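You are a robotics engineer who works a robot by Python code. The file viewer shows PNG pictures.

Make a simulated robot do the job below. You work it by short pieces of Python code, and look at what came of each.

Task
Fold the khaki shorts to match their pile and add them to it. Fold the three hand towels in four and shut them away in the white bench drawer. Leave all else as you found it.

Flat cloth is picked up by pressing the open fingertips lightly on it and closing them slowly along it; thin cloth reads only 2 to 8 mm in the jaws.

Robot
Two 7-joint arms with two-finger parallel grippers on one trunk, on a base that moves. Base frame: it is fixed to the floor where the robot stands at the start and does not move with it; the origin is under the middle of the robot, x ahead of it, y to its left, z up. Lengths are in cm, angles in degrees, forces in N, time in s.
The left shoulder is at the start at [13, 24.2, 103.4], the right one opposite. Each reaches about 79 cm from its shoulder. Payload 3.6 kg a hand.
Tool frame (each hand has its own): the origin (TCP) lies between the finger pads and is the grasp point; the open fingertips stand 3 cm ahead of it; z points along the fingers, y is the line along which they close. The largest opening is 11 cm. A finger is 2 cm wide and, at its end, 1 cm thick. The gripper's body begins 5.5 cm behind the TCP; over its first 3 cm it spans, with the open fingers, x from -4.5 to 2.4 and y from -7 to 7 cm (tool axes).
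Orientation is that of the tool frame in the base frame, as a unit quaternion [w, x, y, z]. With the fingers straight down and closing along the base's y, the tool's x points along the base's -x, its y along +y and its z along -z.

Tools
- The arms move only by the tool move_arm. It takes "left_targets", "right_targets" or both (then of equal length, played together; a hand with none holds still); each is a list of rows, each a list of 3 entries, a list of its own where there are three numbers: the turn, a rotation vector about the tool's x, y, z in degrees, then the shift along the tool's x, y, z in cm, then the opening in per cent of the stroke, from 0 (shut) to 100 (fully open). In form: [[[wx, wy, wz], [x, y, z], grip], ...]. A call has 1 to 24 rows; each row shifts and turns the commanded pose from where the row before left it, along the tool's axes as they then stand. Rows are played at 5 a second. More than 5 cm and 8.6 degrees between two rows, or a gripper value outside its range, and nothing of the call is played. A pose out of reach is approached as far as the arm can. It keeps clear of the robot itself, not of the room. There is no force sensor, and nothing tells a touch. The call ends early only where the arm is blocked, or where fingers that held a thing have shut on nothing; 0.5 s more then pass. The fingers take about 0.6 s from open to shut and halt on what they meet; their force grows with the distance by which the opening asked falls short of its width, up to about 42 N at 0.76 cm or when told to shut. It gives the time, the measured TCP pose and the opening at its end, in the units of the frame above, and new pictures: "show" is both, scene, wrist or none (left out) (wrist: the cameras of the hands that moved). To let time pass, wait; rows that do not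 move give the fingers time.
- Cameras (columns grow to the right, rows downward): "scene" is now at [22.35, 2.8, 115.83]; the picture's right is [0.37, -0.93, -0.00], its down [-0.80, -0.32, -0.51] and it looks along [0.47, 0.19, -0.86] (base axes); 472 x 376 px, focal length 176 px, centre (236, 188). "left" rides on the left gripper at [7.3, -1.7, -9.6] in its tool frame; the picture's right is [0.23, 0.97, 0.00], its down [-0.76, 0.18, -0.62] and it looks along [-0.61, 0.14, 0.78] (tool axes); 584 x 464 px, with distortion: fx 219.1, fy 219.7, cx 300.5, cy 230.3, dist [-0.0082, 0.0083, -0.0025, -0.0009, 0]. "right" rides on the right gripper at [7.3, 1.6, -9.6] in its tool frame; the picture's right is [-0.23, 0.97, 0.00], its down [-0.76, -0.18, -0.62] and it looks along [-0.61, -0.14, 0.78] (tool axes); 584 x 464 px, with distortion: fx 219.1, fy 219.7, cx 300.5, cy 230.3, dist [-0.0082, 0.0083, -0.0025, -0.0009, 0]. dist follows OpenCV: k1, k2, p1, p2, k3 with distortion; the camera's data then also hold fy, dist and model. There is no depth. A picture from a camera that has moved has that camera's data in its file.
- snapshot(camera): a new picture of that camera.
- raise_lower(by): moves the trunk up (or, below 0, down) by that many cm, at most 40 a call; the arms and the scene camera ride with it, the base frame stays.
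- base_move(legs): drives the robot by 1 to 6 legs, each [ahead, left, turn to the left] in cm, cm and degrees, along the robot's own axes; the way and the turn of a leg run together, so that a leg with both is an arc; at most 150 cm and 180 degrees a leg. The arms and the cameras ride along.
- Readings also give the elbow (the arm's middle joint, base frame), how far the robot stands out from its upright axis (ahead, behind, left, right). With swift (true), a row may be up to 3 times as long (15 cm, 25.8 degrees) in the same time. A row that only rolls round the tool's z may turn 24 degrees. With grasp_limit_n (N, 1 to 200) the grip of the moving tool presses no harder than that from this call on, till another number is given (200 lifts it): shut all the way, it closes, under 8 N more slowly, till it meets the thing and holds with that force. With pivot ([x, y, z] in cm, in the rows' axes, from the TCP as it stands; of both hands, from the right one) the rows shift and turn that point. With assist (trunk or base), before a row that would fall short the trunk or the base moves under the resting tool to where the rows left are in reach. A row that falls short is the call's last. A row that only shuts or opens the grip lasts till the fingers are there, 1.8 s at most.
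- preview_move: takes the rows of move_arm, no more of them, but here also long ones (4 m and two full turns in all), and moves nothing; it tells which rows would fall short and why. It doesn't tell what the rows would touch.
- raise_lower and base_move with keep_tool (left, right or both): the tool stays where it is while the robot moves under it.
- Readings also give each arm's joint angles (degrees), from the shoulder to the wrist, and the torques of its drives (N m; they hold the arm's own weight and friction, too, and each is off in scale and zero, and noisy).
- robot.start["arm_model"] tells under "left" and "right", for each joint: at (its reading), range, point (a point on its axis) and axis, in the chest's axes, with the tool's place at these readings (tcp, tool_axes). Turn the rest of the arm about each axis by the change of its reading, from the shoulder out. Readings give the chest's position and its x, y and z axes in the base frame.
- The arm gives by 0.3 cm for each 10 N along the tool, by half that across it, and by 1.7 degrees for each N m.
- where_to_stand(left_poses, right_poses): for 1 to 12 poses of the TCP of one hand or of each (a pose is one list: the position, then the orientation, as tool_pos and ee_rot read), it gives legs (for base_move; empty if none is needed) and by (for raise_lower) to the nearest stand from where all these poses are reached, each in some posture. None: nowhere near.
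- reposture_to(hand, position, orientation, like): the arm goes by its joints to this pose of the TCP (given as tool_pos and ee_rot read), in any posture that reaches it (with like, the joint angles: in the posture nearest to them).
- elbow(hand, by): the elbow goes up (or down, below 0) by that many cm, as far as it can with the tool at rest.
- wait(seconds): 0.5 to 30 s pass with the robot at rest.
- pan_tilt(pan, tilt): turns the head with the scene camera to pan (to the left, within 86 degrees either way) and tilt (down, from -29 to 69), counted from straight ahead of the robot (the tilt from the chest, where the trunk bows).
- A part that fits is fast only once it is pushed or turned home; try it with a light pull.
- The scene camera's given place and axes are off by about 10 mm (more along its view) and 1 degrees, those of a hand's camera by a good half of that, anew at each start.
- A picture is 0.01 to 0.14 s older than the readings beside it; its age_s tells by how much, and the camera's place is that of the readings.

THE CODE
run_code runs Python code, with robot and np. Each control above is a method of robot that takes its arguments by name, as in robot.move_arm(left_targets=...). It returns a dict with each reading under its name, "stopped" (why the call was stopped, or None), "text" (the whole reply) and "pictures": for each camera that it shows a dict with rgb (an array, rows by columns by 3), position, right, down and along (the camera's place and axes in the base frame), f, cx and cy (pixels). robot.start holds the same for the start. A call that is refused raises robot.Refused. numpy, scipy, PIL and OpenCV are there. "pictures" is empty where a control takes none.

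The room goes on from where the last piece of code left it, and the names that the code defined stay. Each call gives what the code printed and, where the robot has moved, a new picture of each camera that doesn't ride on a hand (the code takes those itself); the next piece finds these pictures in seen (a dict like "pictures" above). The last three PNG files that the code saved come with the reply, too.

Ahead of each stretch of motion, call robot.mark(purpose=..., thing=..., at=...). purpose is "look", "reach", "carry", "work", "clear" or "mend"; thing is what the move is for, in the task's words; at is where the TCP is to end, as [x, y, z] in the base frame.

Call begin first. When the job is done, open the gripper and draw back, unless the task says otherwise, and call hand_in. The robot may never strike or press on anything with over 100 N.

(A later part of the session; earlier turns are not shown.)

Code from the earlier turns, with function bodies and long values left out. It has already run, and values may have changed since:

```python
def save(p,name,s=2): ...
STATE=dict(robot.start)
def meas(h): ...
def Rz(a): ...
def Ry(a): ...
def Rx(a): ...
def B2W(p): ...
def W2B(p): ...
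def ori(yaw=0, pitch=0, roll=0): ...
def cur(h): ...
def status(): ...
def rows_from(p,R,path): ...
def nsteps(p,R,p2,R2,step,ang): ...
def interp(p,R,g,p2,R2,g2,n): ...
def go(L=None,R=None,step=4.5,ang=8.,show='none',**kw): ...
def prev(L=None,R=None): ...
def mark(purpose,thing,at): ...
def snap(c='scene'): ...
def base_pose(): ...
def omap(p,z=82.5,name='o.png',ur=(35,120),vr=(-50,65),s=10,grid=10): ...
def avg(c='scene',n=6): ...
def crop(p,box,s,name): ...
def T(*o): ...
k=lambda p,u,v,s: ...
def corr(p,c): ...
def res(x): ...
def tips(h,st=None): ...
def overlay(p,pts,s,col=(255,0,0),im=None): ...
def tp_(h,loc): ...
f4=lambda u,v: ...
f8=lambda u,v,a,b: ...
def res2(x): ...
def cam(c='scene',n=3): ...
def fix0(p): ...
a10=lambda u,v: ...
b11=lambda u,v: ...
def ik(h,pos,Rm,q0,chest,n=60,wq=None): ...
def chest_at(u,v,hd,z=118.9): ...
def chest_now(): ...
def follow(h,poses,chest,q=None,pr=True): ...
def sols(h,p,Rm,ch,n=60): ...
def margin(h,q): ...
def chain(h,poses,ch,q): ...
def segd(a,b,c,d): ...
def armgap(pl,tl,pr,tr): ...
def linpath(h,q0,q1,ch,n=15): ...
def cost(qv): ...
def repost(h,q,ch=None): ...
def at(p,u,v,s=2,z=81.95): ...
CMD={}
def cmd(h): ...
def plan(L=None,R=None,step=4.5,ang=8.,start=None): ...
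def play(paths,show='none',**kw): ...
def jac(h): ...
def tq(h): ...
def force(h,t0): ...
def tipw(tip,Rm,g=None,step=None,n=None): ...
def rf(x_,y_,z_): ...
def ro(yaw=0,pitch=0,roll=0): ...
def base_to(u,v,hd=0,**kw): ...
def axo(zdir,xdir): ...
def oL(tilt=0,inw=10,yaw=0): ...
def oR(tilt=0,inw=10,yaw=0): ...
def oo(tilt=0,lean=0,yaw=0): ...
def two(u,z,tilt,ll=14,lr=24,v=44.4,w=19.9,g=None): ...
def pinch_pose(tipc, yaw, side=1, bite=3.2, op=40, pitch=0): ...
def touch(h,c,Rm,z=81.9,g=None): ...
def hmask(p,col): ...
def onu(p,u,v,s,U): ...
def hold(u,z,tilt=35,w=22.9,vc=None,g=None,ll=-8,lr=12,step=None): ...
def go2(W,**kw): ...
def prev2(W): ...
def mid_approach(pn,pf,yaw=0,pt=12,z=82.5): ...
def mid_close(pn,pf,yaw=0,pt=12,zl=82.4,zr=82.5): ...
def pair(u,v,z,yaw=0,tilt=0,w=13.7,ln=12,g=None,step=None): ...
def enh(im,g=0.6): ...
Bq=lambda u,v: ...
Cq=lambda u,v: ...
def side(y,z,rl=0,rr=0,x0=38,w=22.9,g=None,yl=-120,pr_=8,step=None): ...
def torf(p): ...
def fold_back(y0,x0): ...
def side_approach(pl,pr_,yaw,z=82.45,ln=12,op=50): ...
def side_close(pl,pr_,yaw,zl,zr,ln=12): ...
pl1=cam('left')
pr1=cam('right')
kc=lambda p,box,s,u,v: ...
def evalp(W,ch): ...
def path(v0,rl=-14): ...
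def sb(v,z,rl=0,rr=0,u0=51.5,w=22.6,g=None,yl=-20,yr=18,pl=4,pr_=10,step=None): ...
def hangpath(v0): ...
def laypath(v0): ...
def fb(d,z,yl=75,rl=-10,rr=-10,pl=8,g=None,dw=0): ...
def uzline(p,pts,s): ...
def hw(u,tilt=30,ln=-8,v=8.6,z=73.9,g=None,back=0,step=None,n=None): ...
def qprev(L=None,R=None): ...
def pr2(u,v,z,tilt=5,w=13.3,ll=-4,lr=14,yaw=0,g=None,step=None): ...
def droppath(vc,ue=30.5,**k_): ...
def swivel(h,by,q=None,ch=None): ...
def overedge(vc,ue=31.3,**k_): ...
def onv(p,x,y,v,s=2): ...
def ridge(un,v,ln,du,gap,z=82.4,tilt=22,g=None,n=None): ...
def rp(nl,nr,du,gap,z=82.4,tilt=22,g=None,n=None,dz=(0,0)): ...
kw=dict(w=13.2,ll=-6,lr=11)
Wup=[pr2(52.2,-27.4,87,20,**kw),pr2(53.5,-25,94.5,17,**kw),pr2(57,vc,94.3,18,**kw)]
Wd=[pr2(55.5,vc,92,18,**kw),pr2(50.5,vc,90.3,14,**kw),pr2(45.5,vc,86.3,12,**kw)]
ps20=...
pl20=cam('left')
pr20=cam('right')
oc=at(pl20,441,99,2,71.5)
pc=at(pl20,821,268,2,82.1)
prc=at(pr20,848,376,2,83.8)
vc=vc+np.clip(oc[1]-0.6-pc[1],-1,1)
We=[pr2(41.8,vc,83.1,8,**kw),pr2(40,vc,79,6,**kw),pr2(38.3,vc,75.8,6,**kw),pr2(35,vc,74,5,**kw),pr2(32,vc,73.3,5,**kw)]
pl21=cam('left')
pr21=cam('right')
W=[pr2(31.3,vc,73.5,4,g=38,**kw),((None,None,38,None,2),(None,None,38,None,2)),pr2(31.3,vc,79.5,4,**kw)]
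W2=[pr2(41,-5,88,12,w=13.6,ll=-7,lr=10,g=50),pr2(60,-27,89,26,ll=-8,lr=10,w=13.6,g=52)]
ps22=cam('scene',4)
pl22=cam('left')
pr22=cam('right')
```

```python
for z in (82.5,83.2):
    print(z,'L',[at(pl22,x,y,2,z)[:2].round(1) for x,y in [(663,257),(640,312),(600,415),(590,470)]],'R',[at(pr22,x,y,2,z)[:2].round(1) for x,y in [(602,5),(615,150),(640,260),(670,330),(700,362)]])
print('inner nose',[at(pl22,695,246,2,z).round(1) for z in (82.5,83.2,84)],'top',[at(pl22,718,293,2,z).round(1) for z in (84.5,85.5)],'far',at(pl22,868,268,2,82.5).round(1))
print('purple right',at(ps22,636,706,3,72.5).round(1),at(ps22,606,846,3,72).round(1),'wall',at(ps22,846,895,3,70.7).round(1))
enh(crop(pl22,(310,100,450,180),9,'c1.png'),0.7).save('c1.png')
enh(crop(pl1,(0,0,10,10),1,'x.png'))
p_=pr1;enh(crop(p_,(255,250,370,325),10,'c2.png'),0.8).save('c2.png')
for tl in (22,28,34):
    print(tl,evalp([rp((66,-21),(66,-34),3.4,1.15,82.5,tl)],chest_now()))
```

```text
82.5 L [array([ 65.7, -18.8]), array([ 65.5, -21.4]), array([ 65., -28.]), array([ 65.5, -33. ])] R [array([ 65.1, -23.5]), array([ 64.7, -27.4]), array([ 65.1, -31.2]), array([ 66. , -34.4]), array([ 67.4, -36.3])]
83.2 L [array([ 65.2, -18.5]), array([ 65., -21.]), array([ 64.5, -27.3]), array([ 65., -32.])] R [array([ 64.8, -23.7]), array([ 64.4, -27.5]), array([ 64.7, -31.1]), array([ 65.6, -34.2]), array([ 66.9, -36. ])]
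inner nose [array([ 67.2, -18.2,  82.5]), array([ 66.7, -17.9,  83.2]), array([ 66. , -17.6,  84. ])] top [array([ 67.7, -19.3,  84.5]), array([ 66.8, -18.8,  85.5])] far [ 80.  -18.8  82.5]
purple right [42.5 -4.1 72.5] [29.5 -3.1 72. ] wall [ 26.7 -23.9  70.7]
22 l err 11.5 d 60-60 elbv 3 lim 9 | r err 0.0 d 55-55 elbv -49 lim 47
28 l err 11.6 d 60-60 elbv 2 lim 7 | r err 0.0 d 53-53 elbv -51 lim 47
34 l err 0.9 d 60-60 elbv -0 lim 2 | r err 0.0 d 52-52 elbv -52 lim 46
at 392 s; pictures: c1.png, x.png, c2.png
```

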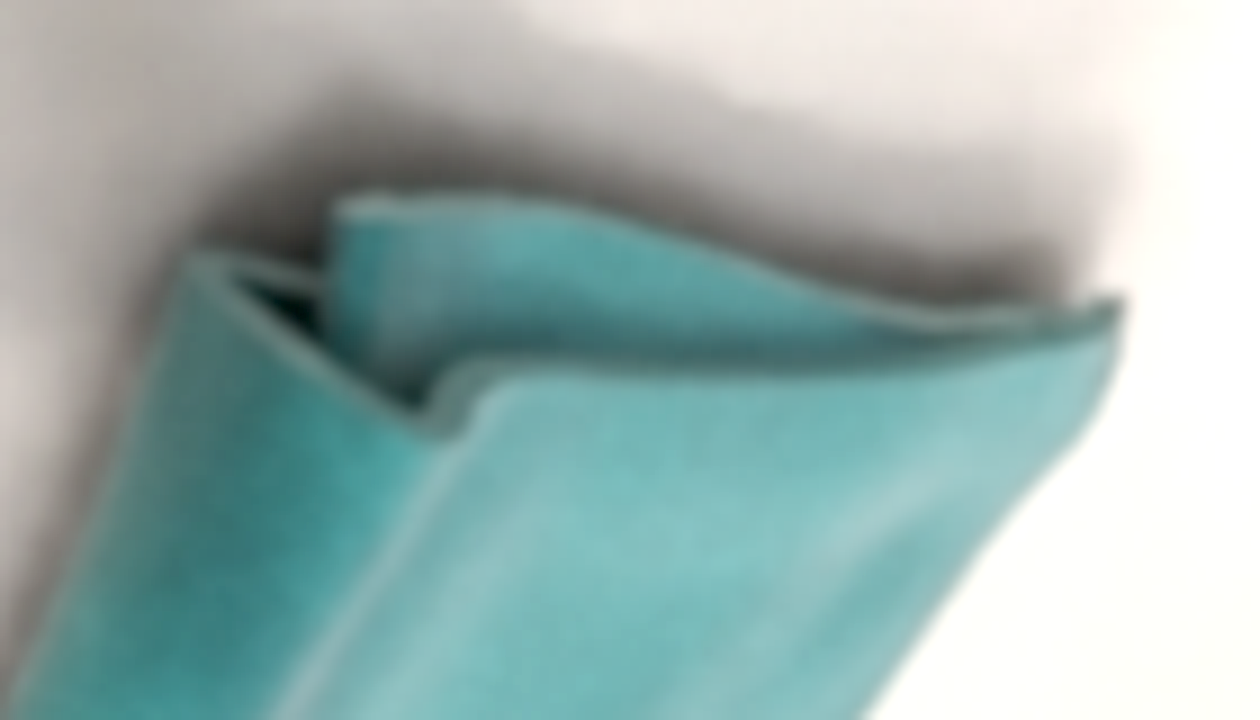

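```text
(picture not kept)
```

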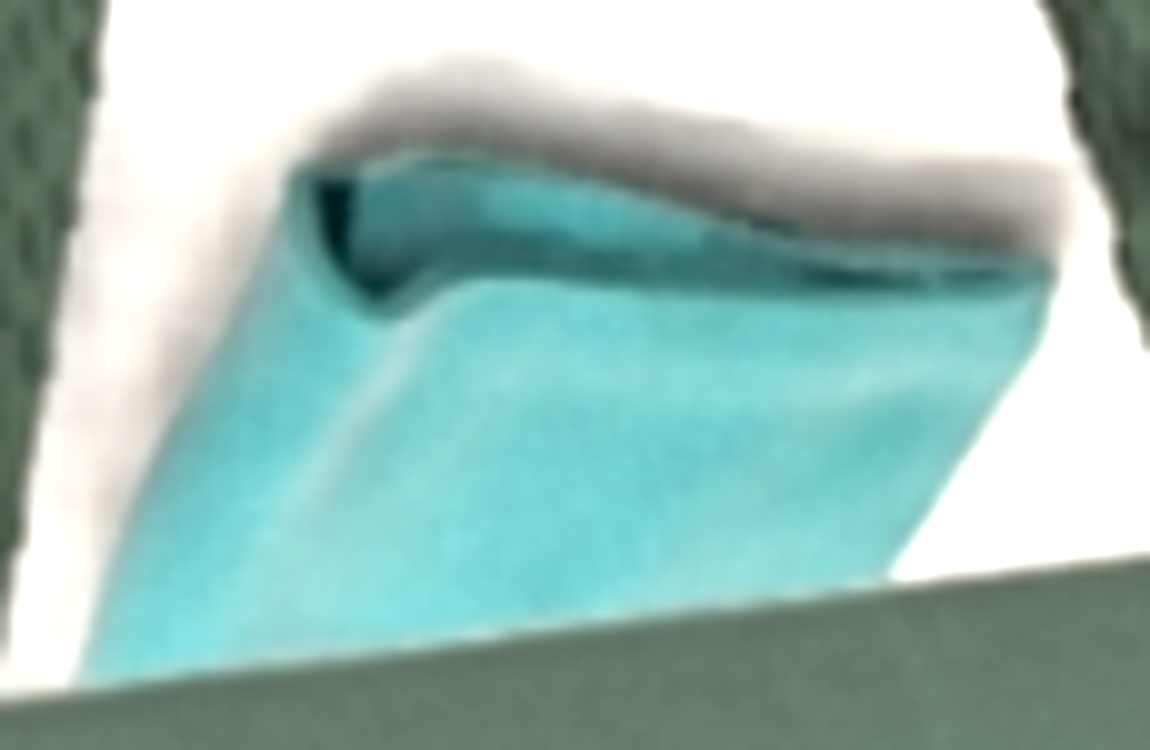

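```python
nl,nr=(65.2,-21.2),(65.5,-33.8)
vc=-14.1;kw=dict(w=12.6,ll=-8,lr=10)
def tealpath(vc,tl=24):
    return [rp(nl,nr,-0.8,5.2,82.4,tl),rp(nl,nr,2.7,1.15,82.5,tl),pr2(67,-27,87,22,**kw),pr2(63,-24,94.5,22,**kw),pr2(57,vc,94.3,18,**kw),pr2(50.5,vc,90.3,14,**kw),pr2(45.5,vc,86.3,12,**kw),pr2(40,vc,79,6,**kw),pr2(32,vc,73.3,5,**kw),pr2(31.3,vc,79.5,4,**kw)]
for bp in [(-2,-15,0),(-1,-16,0),(0,-16,0),(-1,-18,0),(-2,-17,-2)]:
    print(bp,evalp(tealpath(vc),chest_at(*bp,109)))
```

```text
(-2, -15, 0) l err 0.0 d 26-58 elbv 24 lim 4 | r err 0.0 d 27-51 elbv -50 lim 5
(-1, -16, 0) l err 0.3 d 25-56 elbv 24 lim 2 | r err 0.0 d 26-50 elbv -50 lim 5
(0, -16, 0) l err 0.9 d 25-56 elbv 24 lim 2 | r err 0.0 d 26-49 elbv -50 lim 3
(-1, -18, 0) l err 1.0 d 25-56 elbv 24 lim 2 | r err 0.0 d 28-51 elbv -50 lim 8
(-2, -17, -2) l err 0.7 d 25-56 elbv 24 lim 2 | r err 0.0 d 29-52 elbv -50 lim 10
at 392 s; pictures: none, as the robot has not moved
```

```python
mark('reach','teal hand towel',(65.5,-21,86))
r=base_to(-2,-15.2,0);print(r['stopped']);print(base_pose())
TL=24
W=[rp(nl,nr,-1.6,5.5,85.6,TL),rp(nl,nr,-1.0,5.4,83.4,TL)]
if prev2(W+[rp(nl,nr,2.7,1.15,82.5,TL)]):
    go2(W,step=3)
    t0={h:tq(h) for h in('left','right')}
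    go2([rp(nl,nr,-0.7,5.3,82.35,TL)],step=1)
    for h in t0: print(h,CMD[h][0],cur(h)[0],force(h,t0[h]))
pl23=cam('left');pr23=cam('right')
enh(crop(pl23,(200,90,460,280),5,'c1.png'),0.8).save('c1.png');enh(crop(pr23,(200,90,500,280),4,'c2.png'),0.9).save('c2.png')
```

```text
None
(array([ -1.96, -15.64]), np.float64(0.3999999999999986))
every row is in reach
left [ 65.71 -20.78  86.14] [ 65.65 -20.77  86.22] [-1.48  1.48  1.2 ]
right [ 66.02 -34.32  86.13] [ 66.   -34.26  86.21] [-5.24 -1.48  3.66]
at 396 s; pictures: scene, c1.png, c2.png
```

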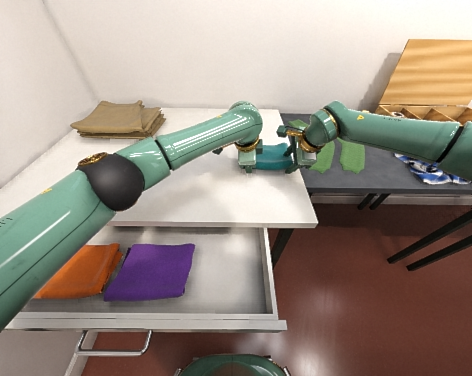

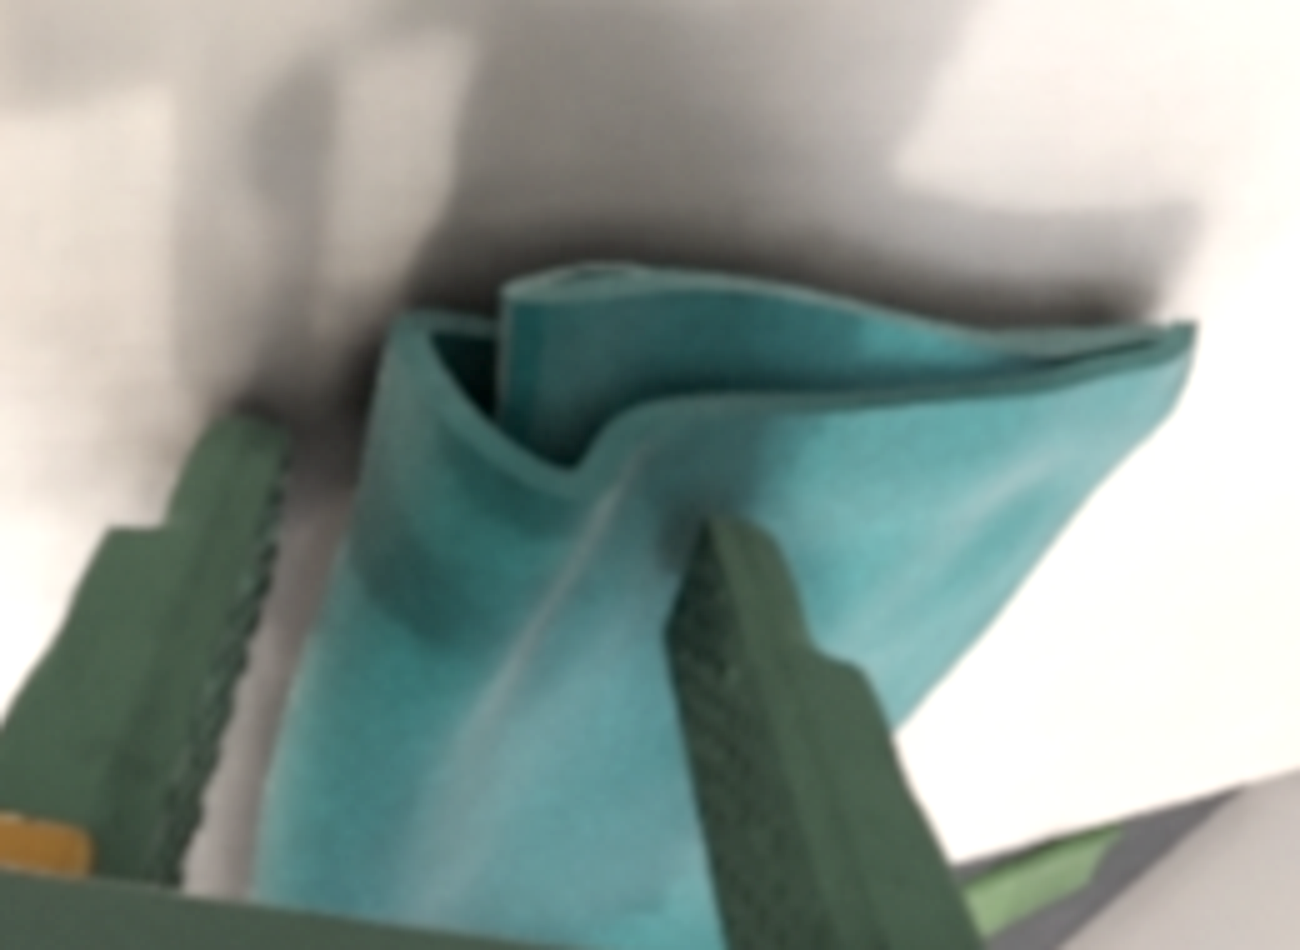

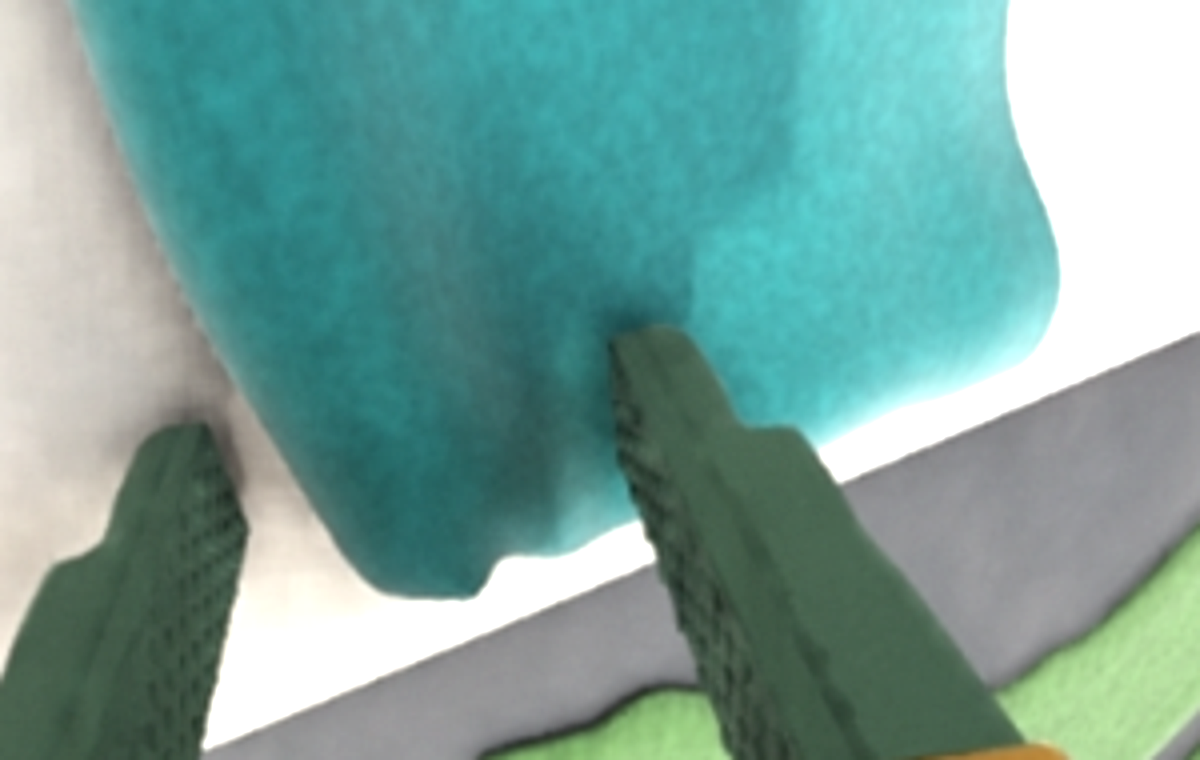

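```python
go2([rp(nl,nr,0.7,3.3,82.38,TL,n=3),rp(nl,nr,2.5,1.15,82.55,TL,n=5),rp(nl,nr,2.5,1.15,82.55,TL,g=0,n=1),((None,None,0,None,2),(None,None,0,None,2))])
print(STATE['left_gripper_width'],STATE['right_gripper_width'])
mark('carry','teal hand towel',(32,-8,76))
Wup=[pr2(67,-27.5,87,23,**kw),pr2(63,-24,95,22,**kw),pr2(58,vc,95,18,**kw)]
if min(STATE['left_gripper_width'],STATE['right_gripper_width'])>0.6 and prev2(Wup): go2(Wup)
print(STATE['left_gripper_width'],STATE['right_gripper_width'])
import time;time.sleep(1.0)
ps24=cam('scene');pl24=cam('left');pr24=cam('right');save(pl24,'l.png',2);save(pr24,'r.png',2);save(ps24,'s.png',3)
```

```text
right off by [0.02 0.1  0.46]
0.92 0.92
every row is in reach
0.9 0.88
at 402 s; pictures: scene, l.png, r.png, s.png
```

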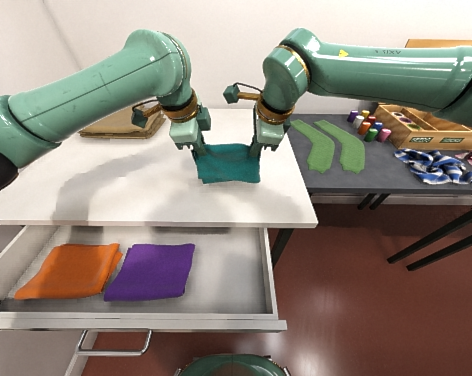

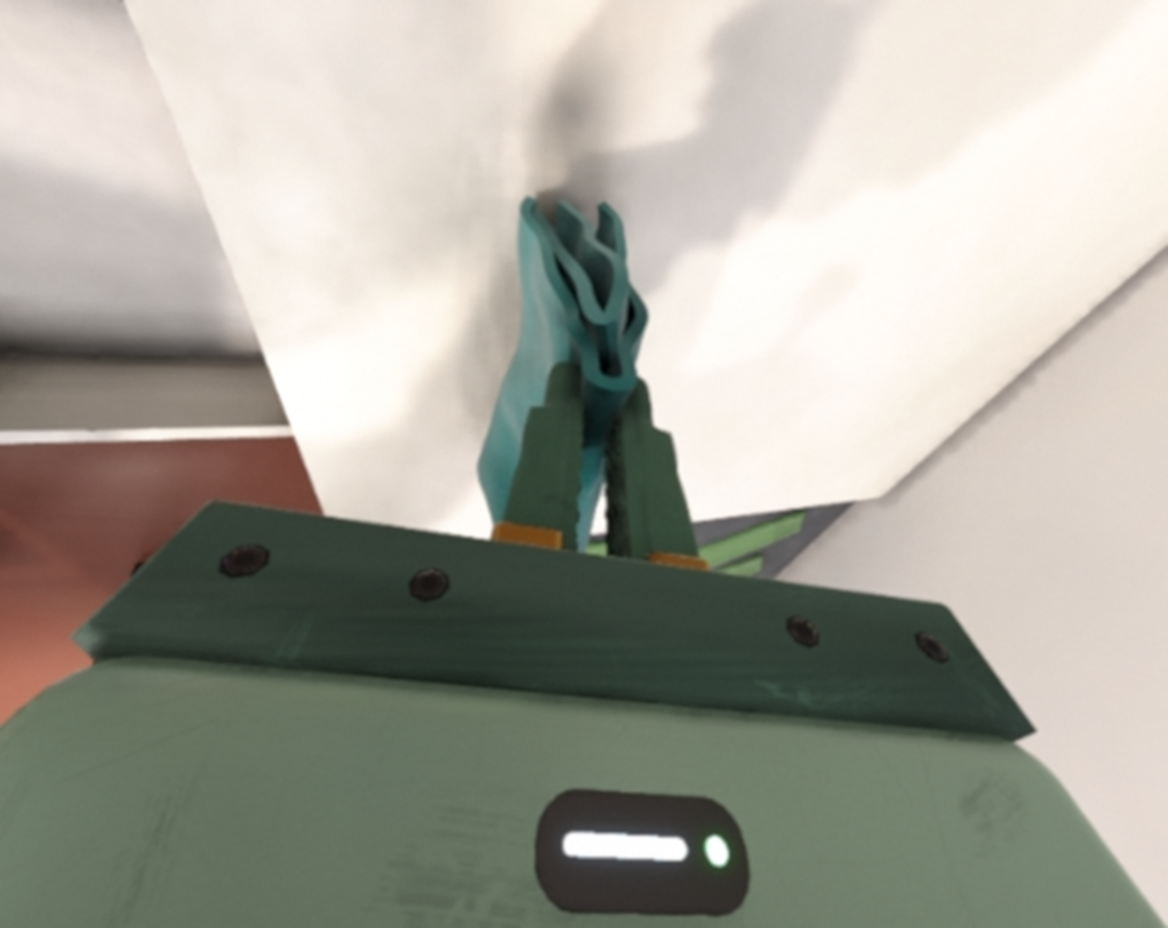

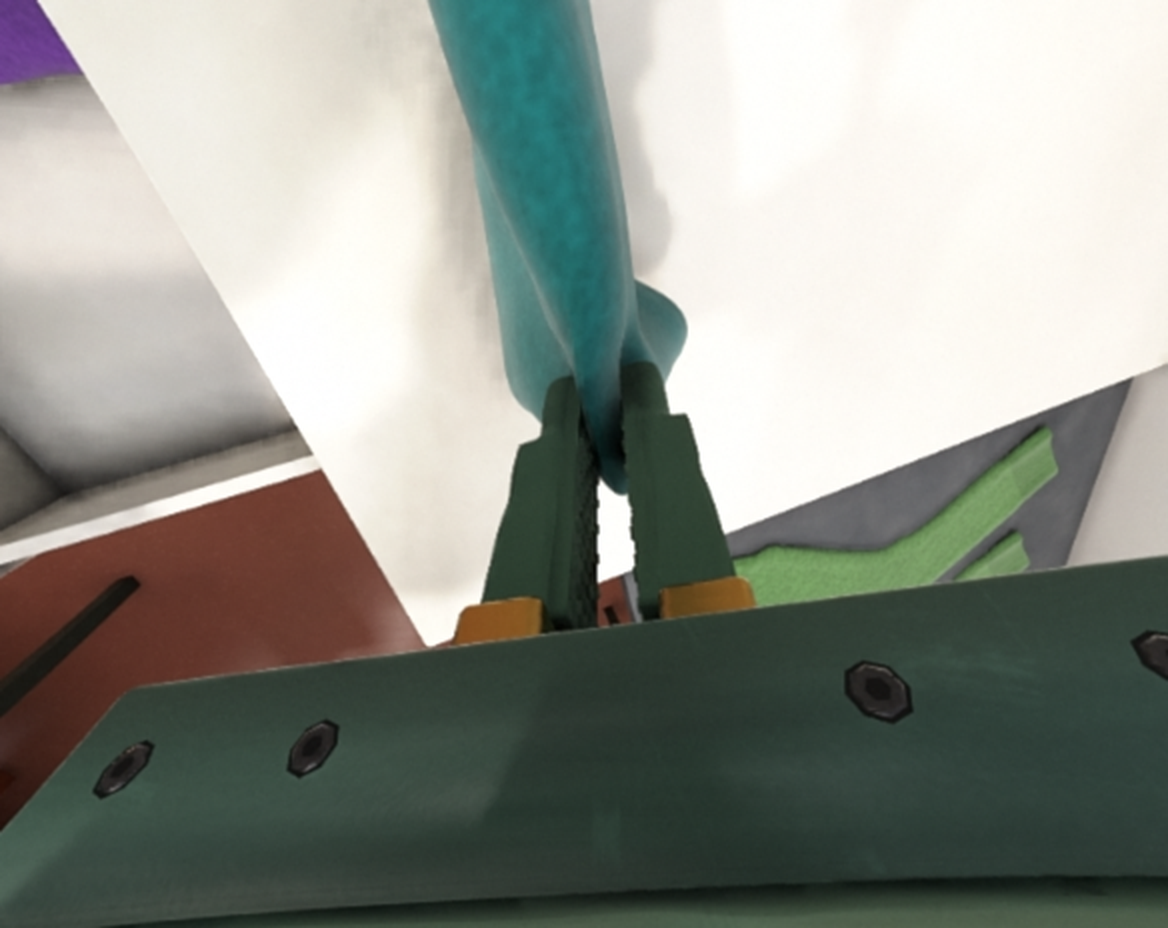

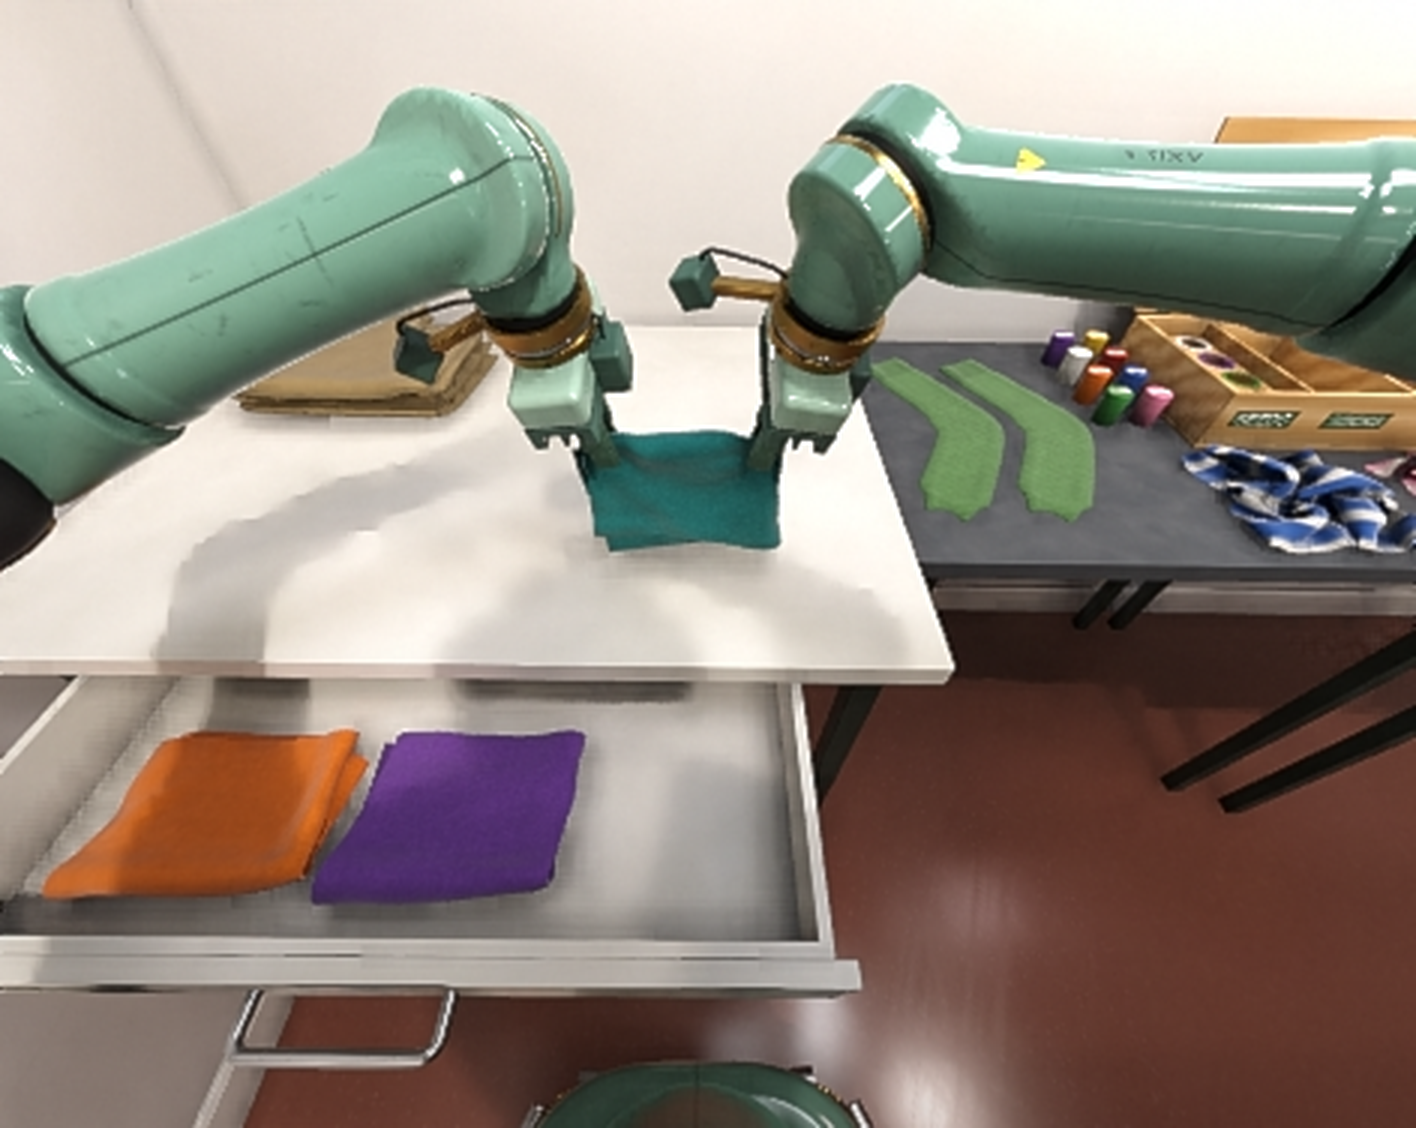

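```python
vc=-14.6
Wd=[pr2(56.3,vc,92.4,18,**kw),pr2(50.8,vc,90.6,14,**kw),pr2(45.5,vc,86.3,12,**kw)]
We=[pr2(41.8,vc,83.1,8,**kw),pr2(40,vc,79,6,**kw),pr2(38.3,vc,75.8,6,**kw),pr2(35,vc,74,5,**kw),pr2(32,vc,73.3,5,**kw)]
print(evalp(Wd+We,chest_now()))
if prev2(Wd+We): go2(Wd,step=3)
pl25=cam('left');pr25=cam('right');save(pl25,'l.png',2);save(pr25,'r.png',2)
```

```text
l err 0.0 d 29-43 elbv 24 lim 10 | r err 0.0 d 29-44 elbv -51 lim 11
every row is in reach
at 405 s; pictures: scene, l.png, r.png
```

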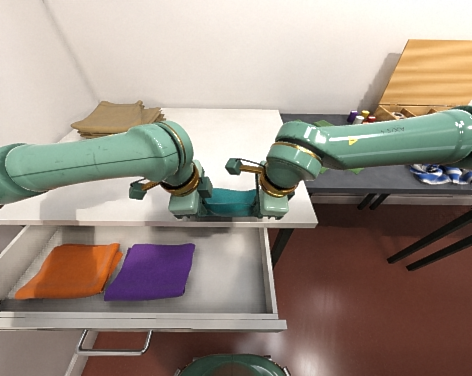

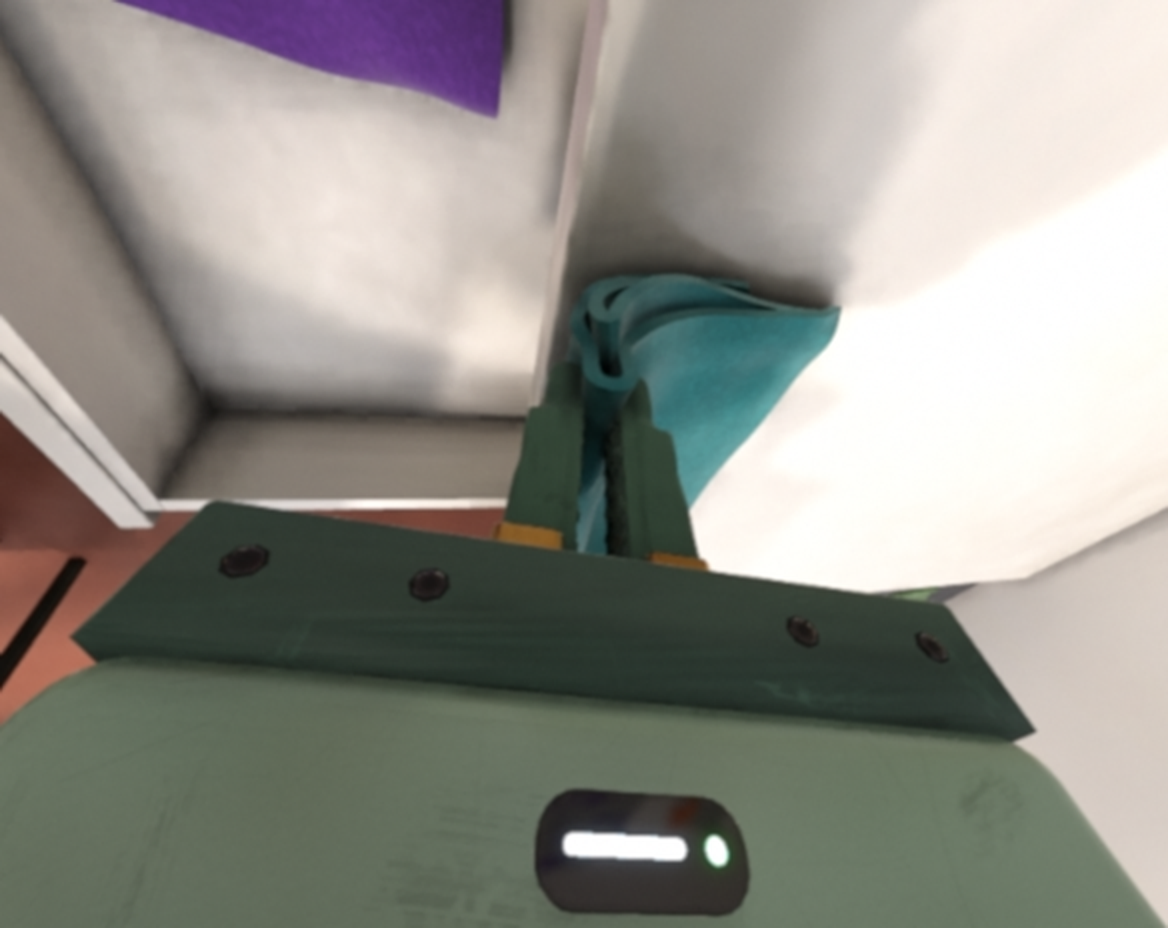

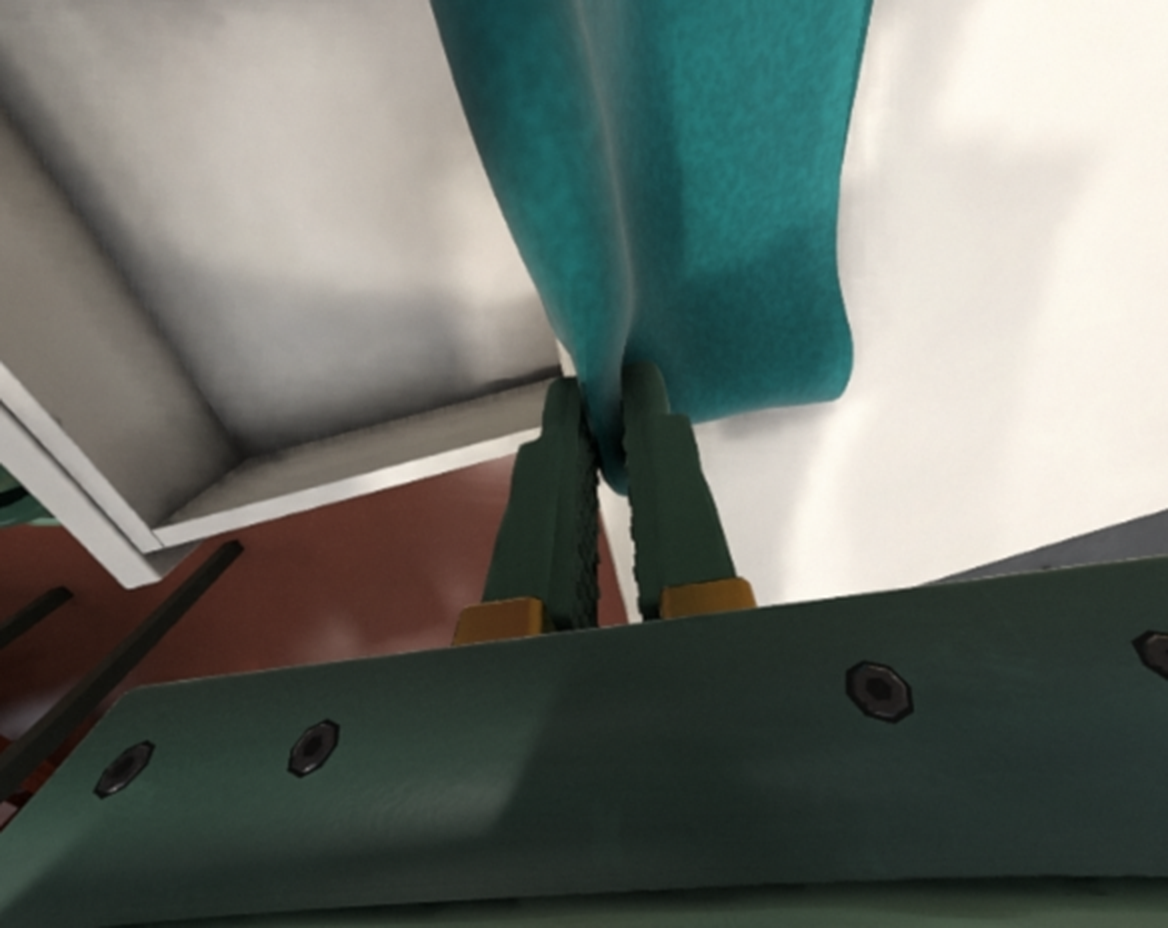

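```python
print('purple corner',at(pl25,497,116,2,72.6).round(1),'teal left',at(pl25,670,275,2,82.8).round(1),'lower end',at(pl25,748,284,2,82.3).round(1),'top end',at(pl25,840,309,2,82.5).round(1),'right',at(pr25,840,398,2,84.3).round(1),at(pr25,840,398,2,83.3).round(1),'wall',at(pr25,540,430,2,78.3).round(1))
print('far edge',[at(pr25,x,y,2,82.8).round(1) for x,y in [(872,5),(840,180),(850,350)]])
pl25=cam('left',6);enh(crop(pl25,(270,110,440,220),8,'c1.png'),0.7).save('c1.png')
enh(crop(pl24,(230,80,350,220),8,'c2.png'),0.7).save('c2.png')
```

```text
purple corner [42.5 -4.4 72.6] teal left [48.2 -5.7 82.8] lower end [51.6 -5.8 82.3] top end [56.1 -6.1 82.5] right [ 54.2 -24.   84.3] [ 54.9 -24.5  83.3] wall [ 42.9 -24.4  78.3]
far edge [array([ 55.7, -13. ,  82.8]), array([ 54.9, -17. ,  82.8]), array([ 55.6, -22.9,  82.8])]
at 405 s; pictures: c1.png, c2.png
```

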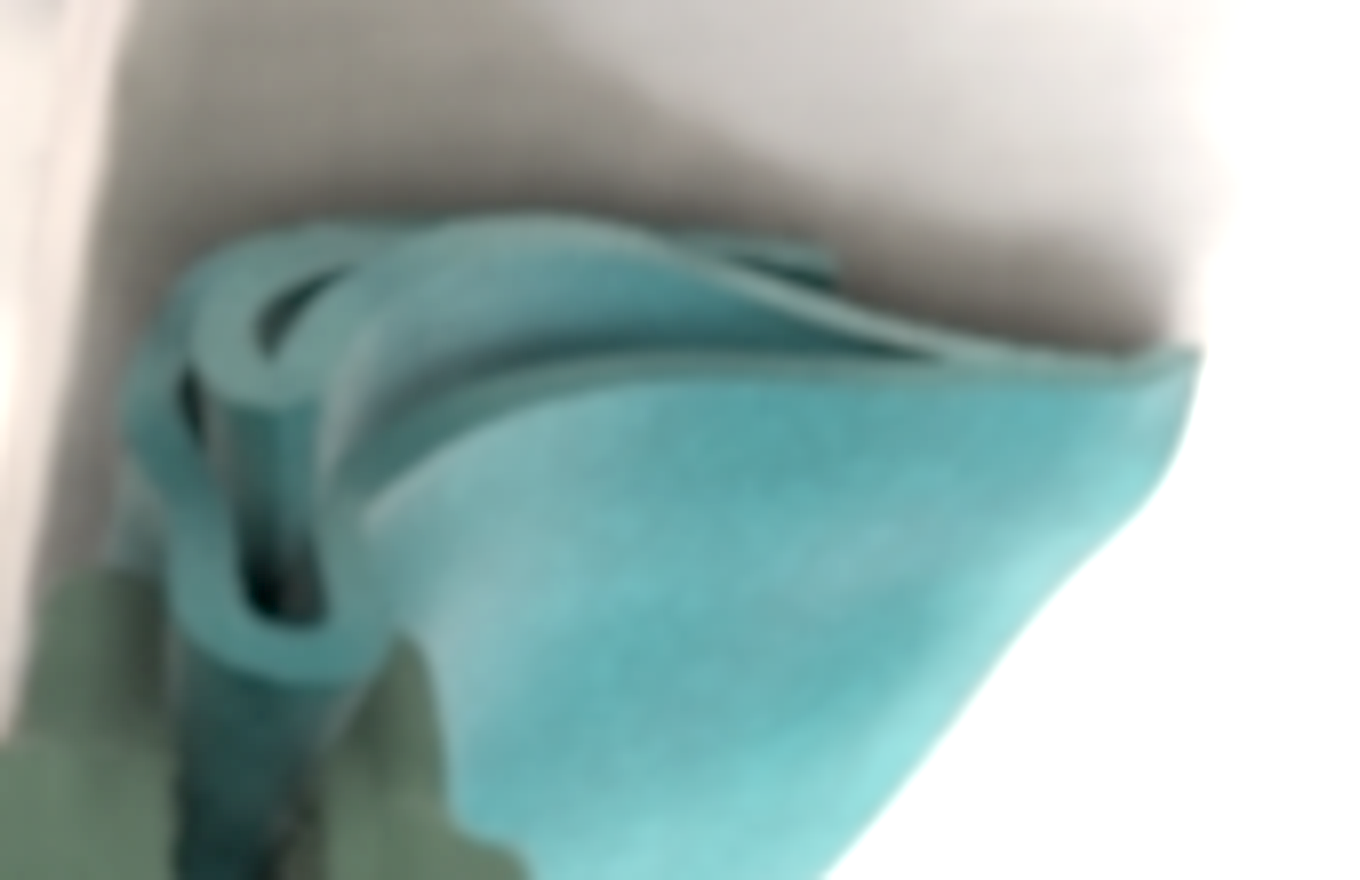

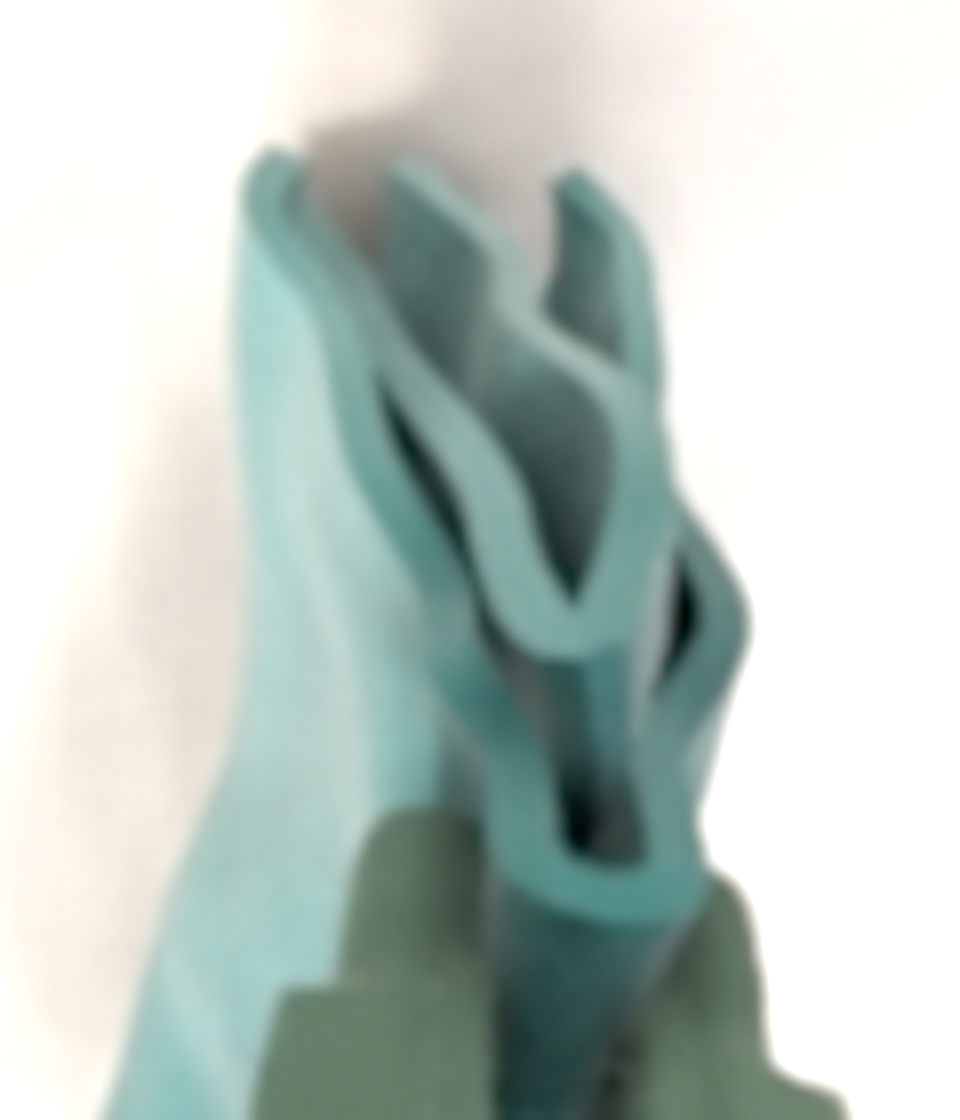

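```python
enh(crop(ps24,(180,130,275,195),13,'c1.png'),0.6).save('c1.png')
enh(crop(ps20,(125,125,225,190),13,'c2.png'),0.6).save('c2.png')
print('near L',T(k(pl24,528,197,2),k(ps24,610,550,3)))
print('far inner L',T(k(pl24,561,200,2),k(ps24,596,535,3)),'far outer',T(k(pl24,603,202,2),k(ps24,596,535,3)))
print('near R',T(k(pr24,530,412,2),k(ps24,779,545,3)),T(k(pl24,478,468,2),k(ps24,779,545,3)))
print('purple top end',at(pl20,813,336,2,83.1).round(1),'teal',at(pl25,840,309,2,83.1).round(1))
# state on the bench before the pick
print('before: top far-left',T(k(pl22,868,268,2),k(pl23,200+1195/5-.5,90+325/5-.5,1),k(pr1,255+1055/10,250+265/10,1)))
```

```text
near L (array([57.68, -6.17, 83.11]), [0.06, 0.06])
far inner L (array([58.45, -5.17, 84.91]), [0.47, 0.47]) far outer (array([60.43, -5.03, 83.52]), [0.98, 0.98])
near R (array([ 56.07, -23.24,  85.79]), [0.0, 0.0]) (array([ 55.92, -23.03,  85.37]), [0.46, 0.46])
purple top end [55.3 13.5 83.1] teal [55.5 -5.8 83.1]
before: top far-left (array([ 80.16, -18.89,  82.33]), [0.08, 0.1, 0.08])
at 405 s; pictures: c1.png, c2.png
```

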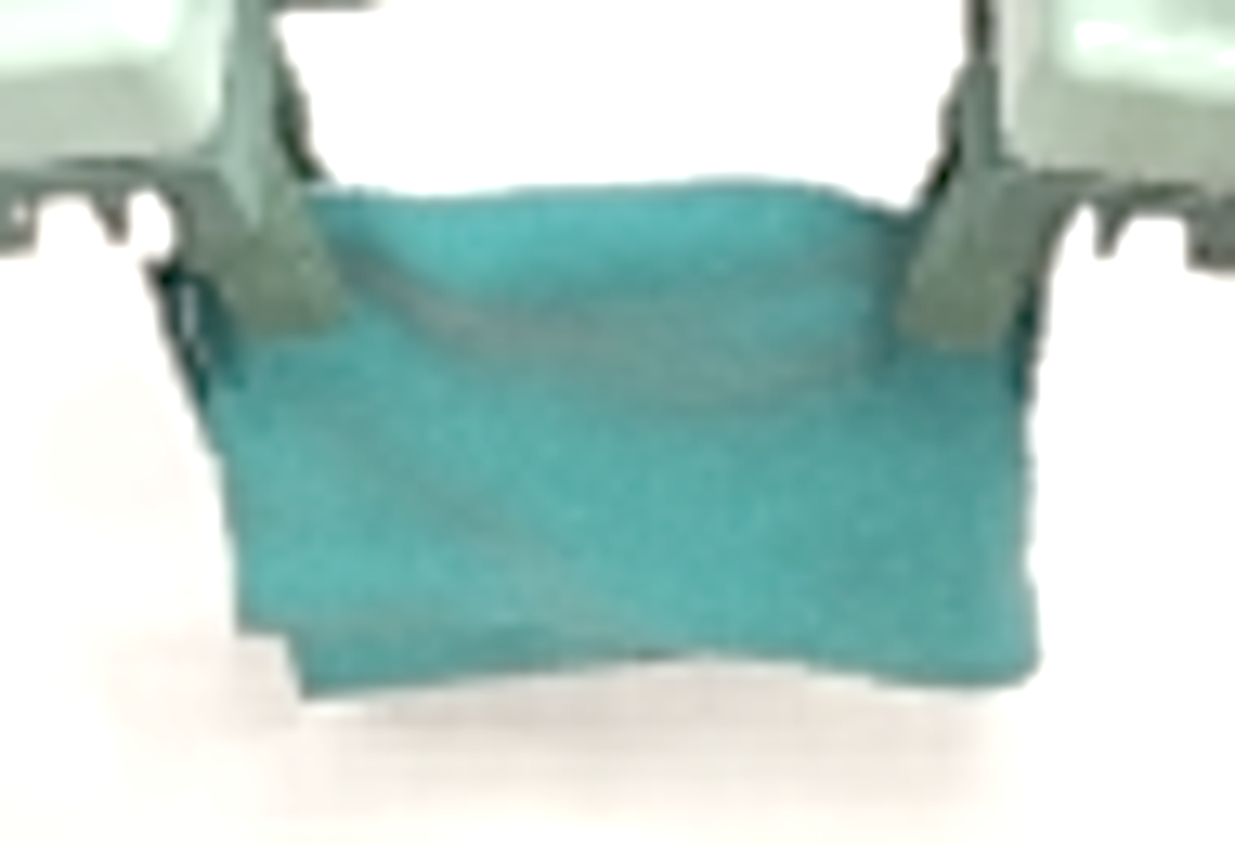

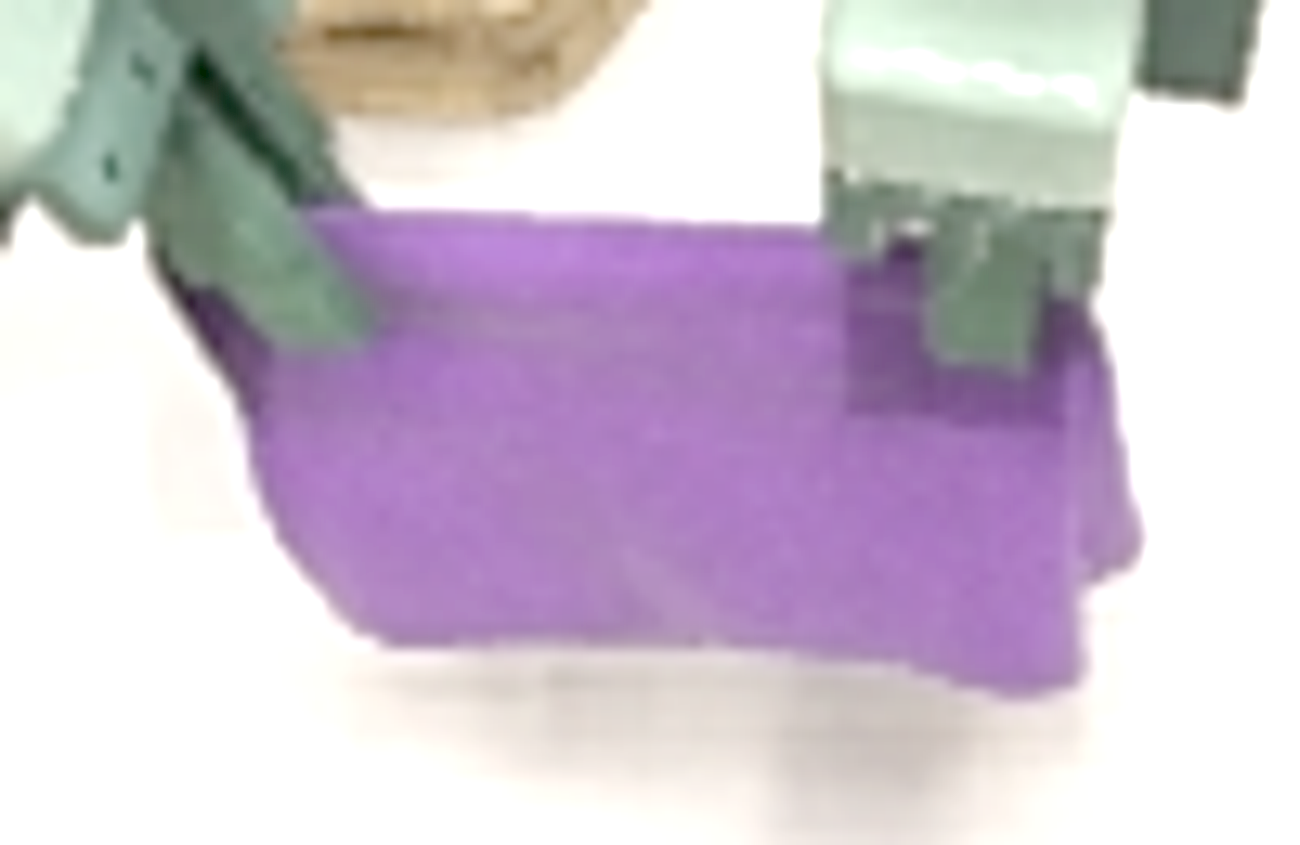

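```python
mark('mend','teal hand towel',(51,-8,87))
vc=-14.3
W=[pr2(51,vc,94.5,16,**kw),pr2(64,vc,95,24,**kw),pr2(62.5,vc,92,24,**kw),pr2(57.5,vc,89.7,24,**kw),pr2(53.5,vc,86.3,24,**kw),pr2(51.3,vc,84.2,24,**kw)]
print(evalp(W,chest_now()))
if prev2(W):
    go2(W[:2]);go2(W[2:],step=3)
    go2([tuple(w[:4]+(3,) for w in pr2(50.8,vc,84.4,24,g=38,**kw)),((None,None,38,None,1),(None,None,38,None,1)),pr2(51,vc,88.5,16,**kw),pr2(58,vc-0.5,88.5,4,w=13,ll=-10,lr=10,g=40)])
status()
ps26=cam('scene',4);pl26=cam('left');pr26=cam('right');save(pl26,'l.png',2);save(pr26,'r.png',2);save(ps26,'s.png',3)
```

```text
l err 0.0 d 37-49 elbv 23 lim 28 | r err 0.0 d 37-49 elbv -48 lim 27
every row is in reach
left p [57.66 -7.74 91.45] z [ 0.07 -0.18 -0.98] y [ 1.   -0.    0.07] w 4.49 q [96.6, 22.1, -74.6, 81.2, 118.4, -109.9, 2.4] elb [ 38.46  17.9  105.11]
right p [ 57.77 -21.73  91.46] z [ 0.07  0.17 -0.98] y [ 1.   -0.    0.07] w 4.49 q [113.1, 20.7, -100.2, 79.9, -104.5, 87.9, -58.2] elb [ 38.81 -47.91 112.49]
base [ -1.96 -15.64] 0.4 chest [  6.91 -15.52 108.92] out [65.0, 32.0, 41.0, 40.0] t 411.5
at 411 s; pictures: scene, l.png, r.png, s.png
```

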